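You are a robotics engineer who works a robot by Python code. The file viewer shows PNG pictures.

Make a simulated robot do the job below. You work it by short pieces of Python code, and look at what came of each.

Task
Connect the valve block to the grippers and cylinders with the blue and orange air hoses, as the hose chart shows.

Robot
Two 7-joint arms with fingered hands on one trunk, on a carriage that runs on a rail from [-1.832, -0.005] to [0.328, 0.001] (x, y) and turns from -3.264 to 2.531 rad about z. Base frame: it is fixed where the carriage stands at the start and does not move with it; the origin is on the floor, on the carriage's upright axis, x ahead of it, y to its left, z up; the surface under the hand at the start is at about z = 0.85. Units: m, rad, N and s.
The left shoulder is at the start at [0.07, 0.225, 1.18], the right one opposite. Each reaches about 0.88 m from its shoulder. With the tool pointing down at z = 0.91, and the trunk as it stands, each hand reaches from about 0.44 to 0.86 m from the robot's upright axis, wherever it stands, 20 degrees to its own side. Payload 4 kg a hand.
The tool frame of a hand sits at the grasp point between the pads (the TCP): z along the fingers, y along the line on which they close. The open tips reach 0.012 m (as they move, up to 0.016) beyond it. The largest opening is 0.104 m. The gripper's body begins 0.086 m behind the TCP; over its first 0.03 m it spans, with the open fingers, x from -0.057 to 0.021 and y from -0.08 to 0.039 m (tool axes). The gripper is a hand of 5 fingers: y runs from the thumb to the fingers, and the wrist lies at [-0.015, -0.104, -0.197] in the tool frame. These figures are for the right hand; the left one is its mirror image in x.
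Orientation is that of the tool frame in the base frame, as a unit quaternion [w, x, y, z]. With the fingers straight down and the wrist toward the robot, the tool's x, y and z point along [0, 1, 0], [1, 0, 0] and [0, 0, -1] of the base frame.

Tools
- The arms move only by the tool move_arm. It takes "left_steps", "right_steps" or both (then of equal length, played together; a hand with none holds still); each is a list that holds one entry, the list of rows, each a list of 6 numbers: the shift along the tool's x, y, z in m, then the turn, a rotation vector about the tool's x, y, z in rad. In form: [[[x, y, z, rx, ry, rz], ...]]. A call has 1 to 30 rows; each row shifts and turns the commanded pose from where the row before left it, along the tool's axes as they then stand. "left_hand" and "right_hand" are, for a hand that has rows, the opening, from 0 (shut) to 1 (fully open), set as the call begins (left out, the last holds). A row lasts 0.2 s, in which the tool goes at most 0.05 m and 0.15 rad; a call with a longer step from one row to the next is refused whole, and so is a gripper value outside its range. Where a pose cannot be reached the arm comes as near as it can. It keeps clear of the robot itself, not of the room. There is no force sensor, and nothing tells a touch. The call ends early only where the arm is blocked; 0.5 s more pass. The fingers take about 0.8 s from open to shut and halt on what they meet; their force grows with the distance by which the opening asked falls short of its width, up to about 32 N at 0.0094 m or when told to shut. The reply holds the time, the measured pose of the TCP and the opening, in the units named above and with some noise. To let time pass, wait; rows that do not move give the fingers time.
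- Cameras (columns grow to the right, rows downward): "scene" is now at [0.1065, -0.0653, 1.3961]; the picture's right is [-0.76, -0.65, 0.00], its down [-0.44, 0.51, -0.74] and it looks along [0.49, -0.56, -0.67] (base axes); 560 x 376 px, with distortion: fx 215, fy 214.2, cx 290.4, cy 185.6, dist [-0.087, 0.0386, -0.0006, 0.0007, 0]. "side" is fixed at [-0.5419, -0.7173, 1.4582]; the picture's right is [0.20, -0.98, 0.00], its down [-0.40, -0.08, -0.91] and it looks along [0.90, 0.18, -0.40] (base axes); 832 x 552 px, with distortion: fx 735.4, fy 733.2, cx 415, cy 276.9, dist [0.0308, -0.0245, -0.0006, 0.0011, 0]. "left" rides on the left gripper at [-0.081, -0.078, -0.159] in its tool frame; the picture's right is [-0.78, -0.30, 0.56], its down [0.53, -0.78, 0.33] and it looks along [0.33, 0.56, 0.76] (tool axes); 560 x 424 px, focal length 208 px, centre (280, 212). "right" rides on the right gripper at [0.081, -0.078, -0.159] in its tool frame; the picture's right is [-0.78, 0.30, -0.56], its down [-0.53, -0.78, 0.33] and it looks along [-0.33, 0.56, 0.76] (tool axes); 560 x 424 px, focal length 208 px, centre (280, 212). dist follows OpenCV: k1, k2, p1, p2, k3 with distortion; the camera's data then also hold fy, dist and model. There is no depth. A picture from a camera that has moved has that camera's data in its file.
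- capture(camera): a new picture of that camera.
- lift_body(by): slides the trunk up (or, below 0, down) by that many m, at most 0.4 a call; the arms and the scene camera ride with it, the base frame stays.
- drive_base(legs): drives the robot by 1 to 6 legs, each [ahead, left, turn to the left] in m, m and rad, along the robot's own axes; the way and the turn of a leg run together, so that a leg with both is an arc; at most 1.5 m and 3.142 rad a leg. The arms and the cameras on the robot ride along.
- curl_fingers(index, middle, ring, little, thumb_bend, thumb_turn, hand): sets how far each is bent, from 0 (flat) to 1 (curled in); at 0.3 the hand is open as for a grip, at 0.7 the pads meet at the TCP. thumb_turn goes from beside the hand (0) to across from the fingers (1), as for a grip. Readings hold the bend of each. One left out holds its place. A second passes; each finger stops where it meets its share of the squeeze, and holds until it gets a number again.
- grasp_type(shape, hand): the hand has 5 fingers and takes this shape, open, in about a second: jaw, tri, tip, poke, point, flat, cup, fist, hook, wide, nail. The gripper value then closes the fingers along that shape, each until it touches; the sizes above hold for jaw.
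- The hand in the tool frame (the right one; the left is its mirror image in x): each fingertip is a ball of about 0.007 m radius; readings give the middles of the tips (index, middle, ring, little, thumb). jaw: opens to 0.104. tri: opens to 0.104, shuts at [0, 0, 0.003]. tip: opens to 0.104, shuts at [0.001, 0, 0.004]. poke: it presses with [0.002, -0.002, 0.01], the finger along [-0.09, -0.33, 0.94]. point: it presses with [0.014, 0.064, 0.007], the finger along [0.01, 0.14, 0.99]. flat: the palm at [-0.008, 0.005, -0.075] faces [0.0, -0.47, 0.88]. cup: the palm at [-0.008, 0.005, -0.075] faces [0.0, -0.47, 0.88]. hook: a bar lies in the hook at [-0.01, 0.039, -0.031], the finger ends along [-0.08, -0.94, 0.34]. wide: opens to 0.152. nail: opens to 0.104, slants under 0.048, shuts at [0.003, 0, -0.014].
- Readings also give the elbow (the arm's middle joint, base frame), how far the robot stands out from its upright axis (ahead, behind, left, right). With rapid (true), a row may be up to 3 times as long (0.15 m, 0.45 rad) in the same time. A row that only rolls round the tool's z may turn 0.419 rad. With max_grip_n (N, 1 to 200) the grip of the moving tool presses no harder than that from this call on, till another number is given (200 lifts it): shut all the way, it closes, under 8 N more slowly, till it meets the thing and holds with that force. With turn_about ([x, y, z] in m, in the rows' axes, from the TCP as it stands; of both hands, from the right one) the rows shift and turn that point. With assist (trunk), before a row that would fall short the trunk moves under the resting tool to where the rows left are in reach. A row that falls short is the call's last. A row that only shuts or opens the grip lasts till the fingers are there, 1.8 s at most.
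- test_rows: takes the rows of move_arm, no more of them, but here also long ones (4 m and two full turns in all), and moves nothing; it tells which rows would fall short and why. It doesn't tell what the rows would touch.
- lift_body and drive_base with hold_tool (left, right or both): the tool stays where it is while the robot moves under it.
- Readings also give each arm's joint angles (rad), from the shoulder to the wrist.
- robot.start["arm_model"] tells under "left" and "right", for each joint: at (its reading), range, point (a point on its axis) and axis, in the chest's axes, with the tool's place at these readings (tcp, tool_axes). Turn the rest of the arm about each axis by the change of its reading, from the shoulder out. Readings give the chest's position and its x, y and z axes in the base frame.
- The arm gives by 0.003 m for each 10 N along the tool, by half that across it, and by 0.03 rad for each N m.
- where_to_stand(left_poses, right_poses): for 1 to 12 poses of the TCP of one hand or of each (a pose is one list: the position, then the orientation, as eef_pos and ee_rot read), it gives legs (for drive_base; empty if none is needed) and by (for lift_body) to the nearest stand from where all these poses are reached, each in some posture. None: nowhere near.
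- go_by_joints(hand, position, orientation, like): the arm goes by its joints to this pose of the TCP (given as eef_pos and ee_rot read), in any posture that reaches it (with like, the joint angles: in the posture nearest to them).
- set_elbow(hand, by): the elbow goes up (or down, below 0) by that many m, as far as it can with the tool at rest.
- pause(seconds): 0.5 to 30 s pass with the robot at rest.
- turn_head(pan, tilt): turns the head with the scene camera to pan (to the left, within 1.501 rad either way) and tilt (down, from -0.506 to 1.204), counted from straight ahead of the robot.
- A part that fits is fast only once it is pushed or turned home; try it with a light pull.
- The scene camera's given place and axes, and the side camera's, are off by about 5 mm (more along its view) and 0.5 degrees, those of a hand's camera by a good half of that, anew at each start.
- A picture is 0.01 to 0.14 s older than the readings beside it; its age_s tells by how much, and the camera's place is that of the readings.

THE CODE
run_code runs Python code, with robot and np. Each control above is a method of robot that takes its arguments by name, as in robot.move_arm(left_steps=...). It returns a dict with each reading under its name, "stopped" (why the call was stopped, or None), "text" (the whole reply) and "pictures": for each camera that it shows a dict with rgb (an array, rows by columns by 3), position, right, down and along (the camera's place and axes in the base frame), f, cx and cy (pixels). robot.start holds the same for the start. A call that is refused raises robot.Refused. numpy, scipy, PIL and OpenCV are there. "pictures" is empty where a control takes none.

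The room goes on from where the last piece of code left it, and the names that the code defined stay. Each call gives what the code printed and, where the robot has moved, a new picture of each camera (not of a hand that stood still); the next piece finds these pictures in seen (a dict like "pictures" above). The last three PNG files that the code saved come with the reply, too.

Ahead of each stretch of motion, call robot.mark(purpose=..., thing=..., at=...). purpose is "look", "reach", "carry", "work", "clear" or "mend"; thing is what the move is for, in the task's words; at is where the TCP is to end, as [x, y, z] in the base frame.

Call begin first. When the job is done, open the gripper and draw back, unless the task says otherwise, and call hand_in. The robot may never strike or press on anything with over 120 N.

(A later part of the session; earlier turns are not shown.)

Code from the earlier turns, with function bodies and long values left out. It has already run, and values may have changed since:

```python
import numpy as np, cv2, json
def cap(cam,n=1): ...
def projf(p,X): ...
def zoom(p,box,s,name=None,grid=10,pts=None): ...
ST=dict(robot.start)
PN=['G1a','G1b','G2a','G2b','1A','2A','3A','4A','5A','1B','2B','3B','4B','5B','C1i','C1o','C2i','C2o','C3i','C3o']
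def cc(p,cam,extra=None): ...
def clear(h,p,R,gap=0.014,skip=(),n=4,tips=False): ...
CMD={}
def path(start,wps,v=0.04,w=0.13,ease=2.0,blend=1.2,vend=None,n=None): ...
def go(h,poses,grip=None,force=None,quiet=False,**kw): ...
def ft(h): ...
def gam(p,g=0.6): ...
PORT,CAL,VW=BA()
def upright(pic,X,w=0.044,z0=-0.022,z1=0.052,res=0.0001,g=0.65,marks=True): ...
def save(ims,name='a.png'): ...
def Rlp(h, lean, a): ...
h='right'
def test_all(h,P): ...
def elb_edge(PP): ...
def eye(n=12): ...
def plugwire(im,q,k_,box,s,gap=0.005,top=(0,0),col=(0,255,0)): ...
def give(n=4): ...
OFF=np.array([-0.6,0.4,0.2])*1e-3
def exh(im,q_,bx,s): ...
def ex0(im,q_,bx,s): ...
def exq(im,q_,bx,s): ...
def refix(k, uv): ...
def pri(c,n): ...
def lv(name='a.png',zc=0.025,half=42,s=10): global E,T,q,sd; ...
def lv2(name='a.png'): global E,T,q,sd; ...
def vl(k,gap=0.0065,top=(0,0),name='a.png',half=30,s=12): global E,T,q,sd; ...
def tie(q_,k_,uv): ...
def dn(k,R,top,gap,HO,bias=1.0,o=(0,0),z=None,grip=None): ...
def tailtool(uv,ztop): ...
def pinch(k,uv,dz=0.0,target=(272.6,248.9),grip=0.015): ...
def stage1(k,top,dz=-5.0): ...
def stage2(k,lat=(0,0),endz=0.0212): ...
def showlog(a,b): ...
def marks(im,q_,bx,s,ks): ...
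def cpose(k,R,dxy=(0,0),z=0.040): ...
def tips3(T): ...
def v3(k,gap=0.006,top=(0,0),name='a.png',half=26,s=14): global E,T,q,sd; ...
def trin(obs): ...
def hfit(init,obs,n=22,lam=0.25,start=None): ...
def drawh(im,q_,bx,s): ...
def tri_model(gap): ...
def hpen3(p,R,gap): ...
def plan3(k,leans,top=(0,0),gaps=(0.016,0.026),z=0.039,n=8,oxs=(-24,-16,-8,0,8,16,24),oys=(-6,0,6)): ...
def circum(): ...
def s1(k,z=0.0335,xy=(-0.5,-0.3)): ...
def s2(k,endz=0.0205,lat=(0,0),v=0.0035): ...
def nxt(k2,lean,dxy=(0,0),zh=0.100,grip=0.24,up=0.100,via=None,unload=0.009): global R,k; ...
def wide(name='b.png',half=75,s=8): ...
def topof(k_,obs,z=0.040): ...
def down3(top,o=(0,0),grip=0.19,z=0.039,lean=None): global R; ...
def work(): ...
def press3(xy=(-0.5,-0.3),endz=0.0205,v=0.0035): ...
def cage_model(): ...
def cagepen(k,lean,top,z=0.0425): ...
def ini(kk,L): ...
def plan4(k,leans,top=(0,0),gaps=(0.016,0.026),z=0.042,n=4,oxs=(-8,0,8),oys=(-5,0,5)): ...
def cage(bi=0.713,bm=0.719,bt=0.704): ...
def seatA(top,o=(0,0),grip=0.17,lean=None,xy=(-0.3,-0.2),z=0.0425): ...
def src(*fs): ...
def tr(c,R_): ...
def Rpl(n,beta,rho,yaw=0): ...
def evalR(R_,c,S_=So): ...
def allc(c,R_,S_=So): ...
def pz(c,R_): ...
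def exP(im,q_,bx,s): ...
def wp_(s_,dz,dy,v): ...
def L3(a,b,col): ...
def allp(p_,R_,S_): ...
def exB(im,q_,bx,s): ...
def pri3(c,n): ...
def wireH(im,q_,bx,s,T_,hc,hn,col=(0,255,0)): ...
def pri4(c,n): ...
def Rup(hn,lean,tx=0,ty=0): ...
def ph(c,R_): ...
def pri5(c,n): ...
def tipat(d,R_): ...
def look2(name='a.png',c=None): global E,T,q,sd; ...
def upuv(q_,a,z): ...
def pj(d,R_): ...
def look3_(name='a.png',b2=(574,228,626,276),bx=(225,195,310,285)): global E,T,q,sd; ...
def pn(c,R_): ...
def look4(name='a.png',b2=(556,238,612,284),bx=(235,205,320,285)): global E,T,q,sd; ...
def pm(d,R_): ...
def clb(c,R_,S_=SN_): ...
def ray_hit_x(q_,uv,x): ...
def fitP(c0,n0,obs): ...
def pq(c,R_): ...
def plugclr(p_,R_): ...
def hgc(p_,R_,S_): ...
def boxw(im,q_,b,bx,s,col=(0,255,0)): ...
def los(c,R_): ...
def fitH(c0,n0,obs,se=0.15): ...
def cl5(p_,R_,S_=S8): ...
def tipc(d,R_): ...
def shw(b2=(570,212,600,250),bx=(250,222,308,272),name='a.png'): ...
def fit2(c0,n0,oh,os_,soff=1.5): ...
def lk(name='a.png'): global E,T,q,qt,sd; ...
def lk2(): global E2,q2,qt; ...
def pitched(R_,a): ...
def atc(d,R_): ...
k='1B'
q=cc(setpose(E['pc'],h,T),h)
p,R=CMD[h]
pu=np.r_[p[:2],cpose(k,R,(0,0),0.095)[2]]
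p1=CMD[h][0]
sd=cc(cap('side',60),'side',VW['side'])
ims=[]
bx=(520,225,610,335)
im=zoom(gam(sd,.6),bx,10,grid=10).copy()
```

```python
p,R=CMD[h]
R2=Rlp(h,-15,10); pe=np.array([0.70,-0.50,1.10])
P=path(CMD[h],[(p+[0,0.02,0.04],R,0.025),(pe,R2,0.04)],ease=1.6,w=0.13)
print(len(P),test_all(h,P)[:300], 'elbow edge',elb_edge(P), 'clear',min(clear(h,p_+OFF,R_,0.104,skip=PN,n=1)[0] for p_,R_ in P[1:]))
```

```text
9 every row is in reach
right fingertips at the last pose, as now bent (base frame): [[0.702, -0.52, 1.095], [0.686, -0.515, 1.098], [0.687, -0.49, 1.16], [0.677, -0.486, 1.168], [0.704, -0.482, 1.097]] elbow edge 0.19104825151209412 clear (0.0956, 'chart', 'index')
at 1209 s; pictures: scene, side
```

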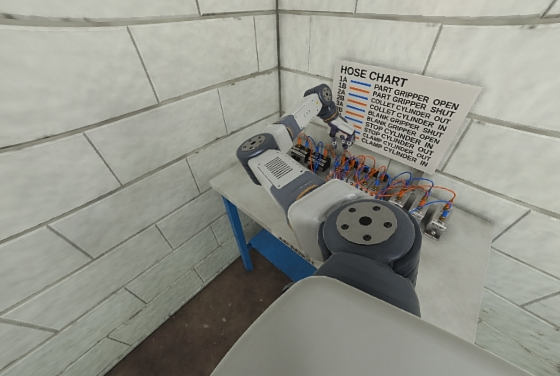

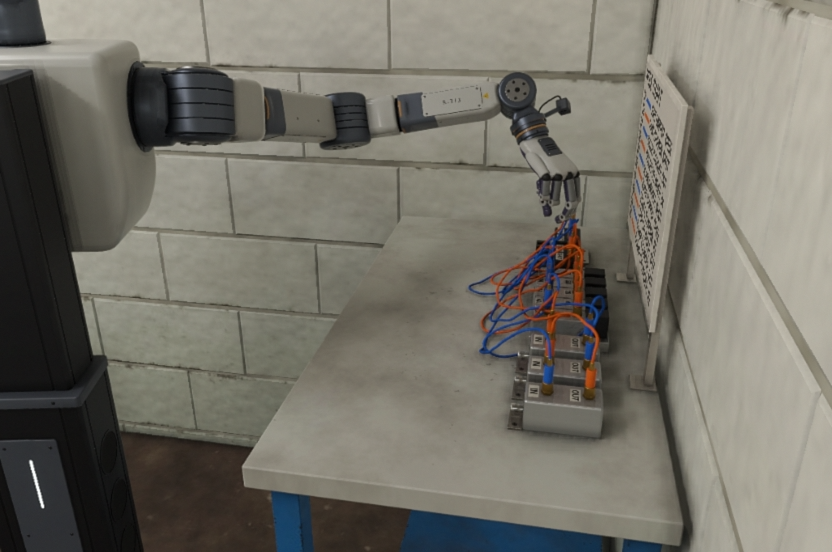

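```python
robot.mark(purpose='clear',thing='valve block and air hoses',at=[float(x) for x in pe])
go(h,P,grip=1.0)
E=eye(20); q=E['q']; sd=cc(cap('side',40),'side',VW['side'])
pts=projf(q,np.array([PORT[kk] for kk in PORT])); print({kk:np.round(u).tolist() for kk,u in zip(PORT,pts)})
save([zoom(gam(q,.65),(0,40,560,330),3,grid=40)],'a.png')
ims=[upright(sd,PORT[kk],w=0.03,z0=-0.022,z1=0.050,res=0.00013,g=0.6) for kk in ['5A','5B','C1i','C1o','C2i','C2o','C3i','C3o']]
save(ims,'b.png')
print(ST['left_eef_pos'],ST['left_finger_gap'],ST['right_finger_gap'])
```

```text
t=1211.6 right at [ 0.6998 -0.4999  1.1016] meas-cmd [-0.2  0.1  1.6] [-0.    0.07  0.35] fk-cmd [-0.9 -0.6  0.8] gap 0.097 q [1.304, -0.089, 1.203, 2.103, -1.717, -1.365, 0.031] elbow [0.7674, -0.1123, 1.1668] chest z 1.2496
{'G1a': [17.0, -4.0], 'G1b': [66.0, 28.0], 'G2a': [121.0, 64.0], 'G2b': [153.0, 86.0], '1A': [197.0, 134.0], '2A': [219.0, 147.0], '3A': [239.0, 159.0], '4A': [256.0, 169.0], '5A': [271.0, 179.0], '1B': [204.0, 114.0], '2B': [225.0, 128.0], '3B': [243.0, 141.0], '4B': [260.0, 152.0], '5B': [274.0, 161.0], 'C1i': [298.0, 193.0], 'C1o': [300.0, 175.0], 'C2i': [317.0, 204.0], 'C2o': [317.0, 187.0], 'C3i': [332.0, 214.0], 'C3o': [332.0, 198.0]}
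[0.6824, 0.394, 1.1381] 0.0234 0.097
at 1221 s; pictures: scene, right, side, a.png, b.png
```

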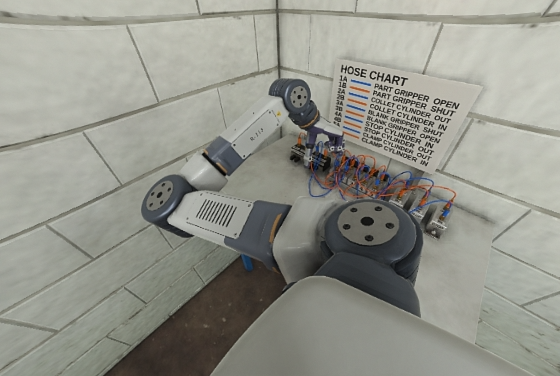

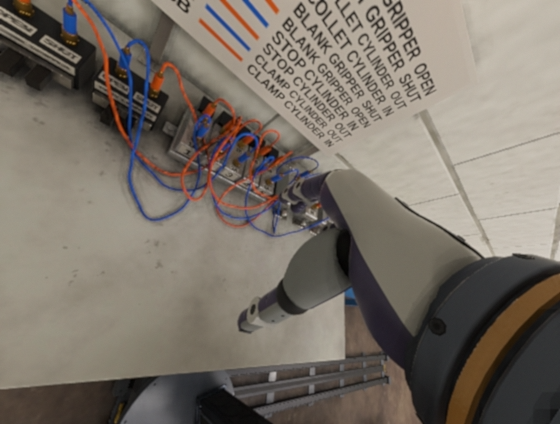

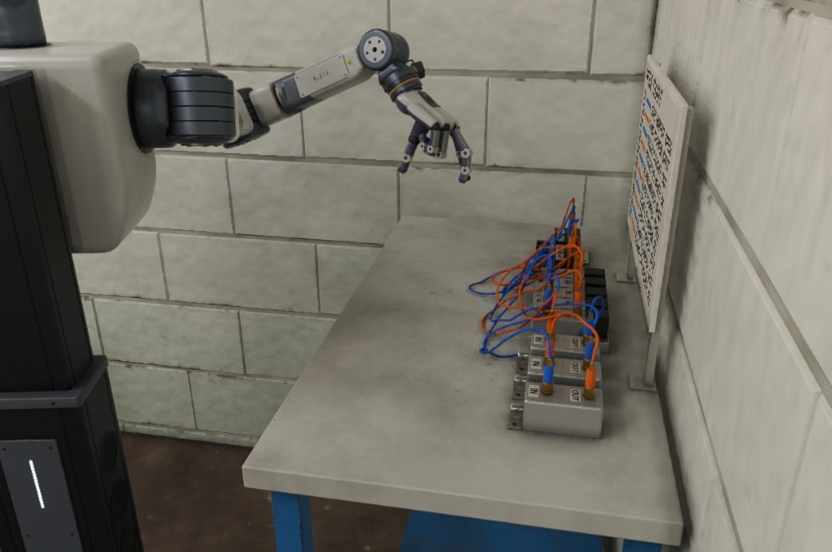

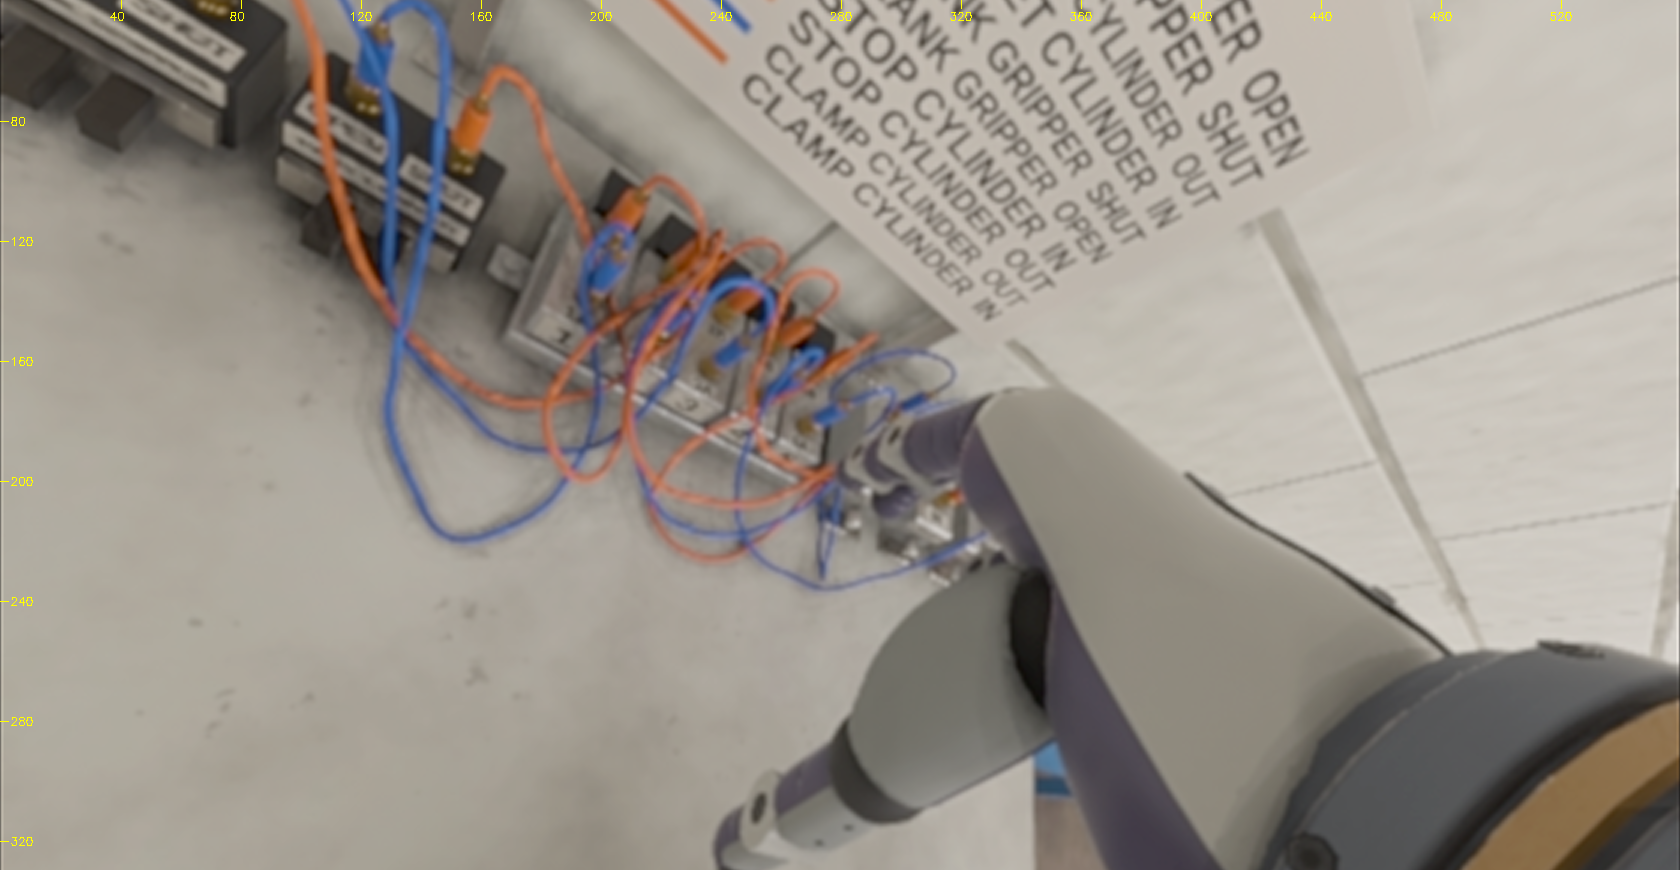

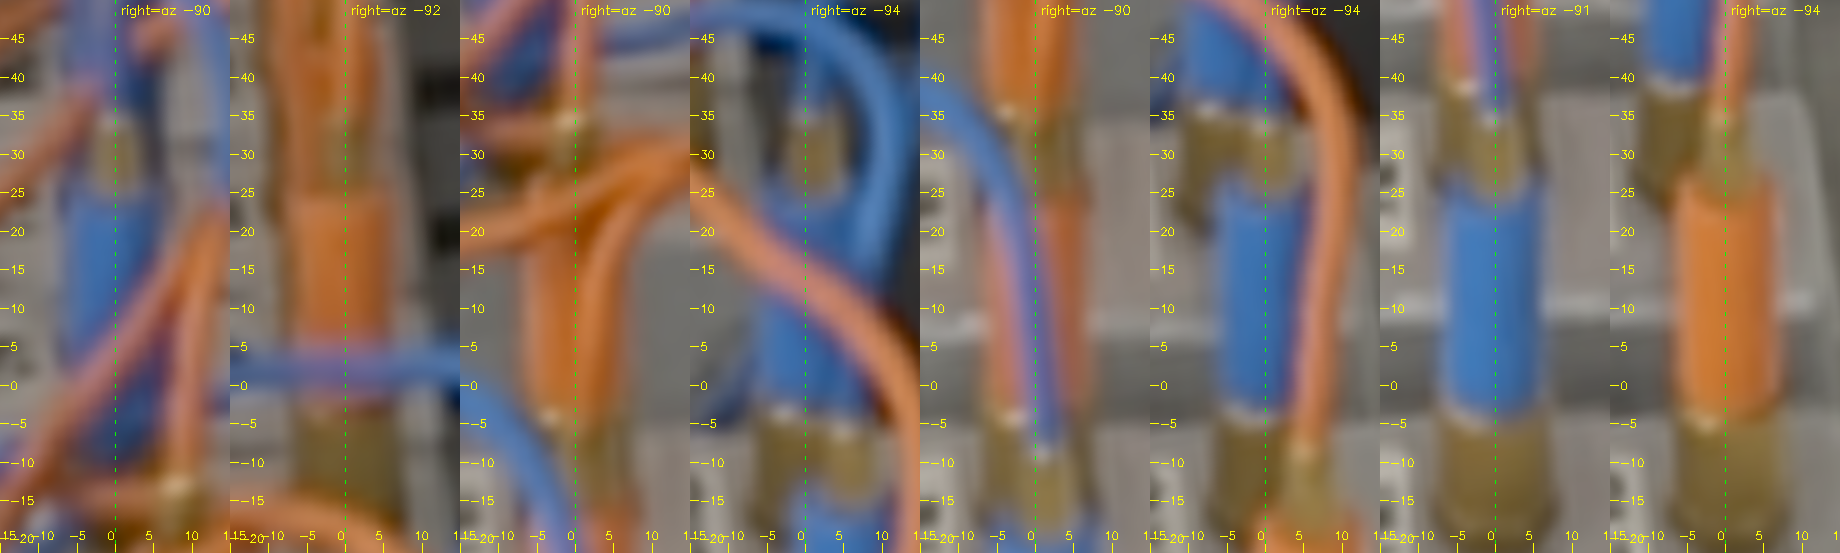

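```python
ims=[upright(q,PORT[kk],w=0.036,z0=-0.026,z1=0.056,res=0.00016,g=0.6) for kk in ['G1b','G2a','G2b','1A','1B','3A','4A','5A']]
save(ims,'b.png')
```

```text
at 1221 s; pictures: b.png
```

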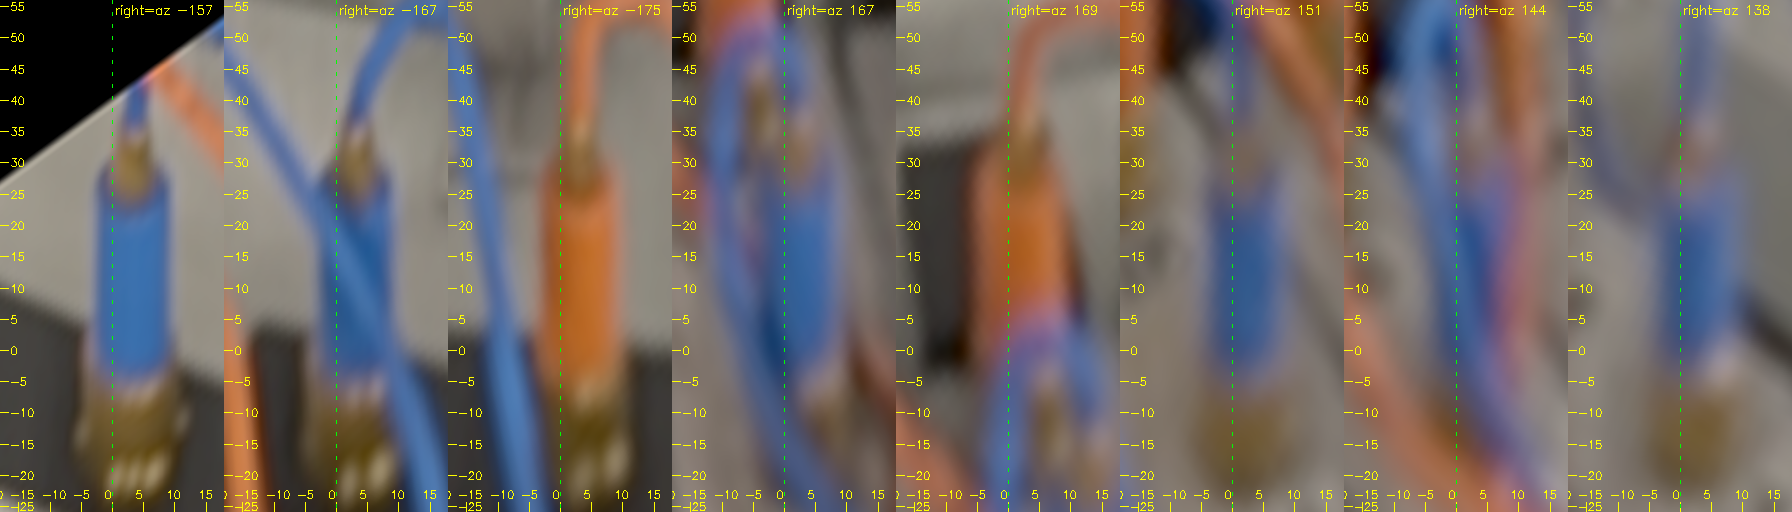

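Request:
hand_in()

```text
Handed in.
```

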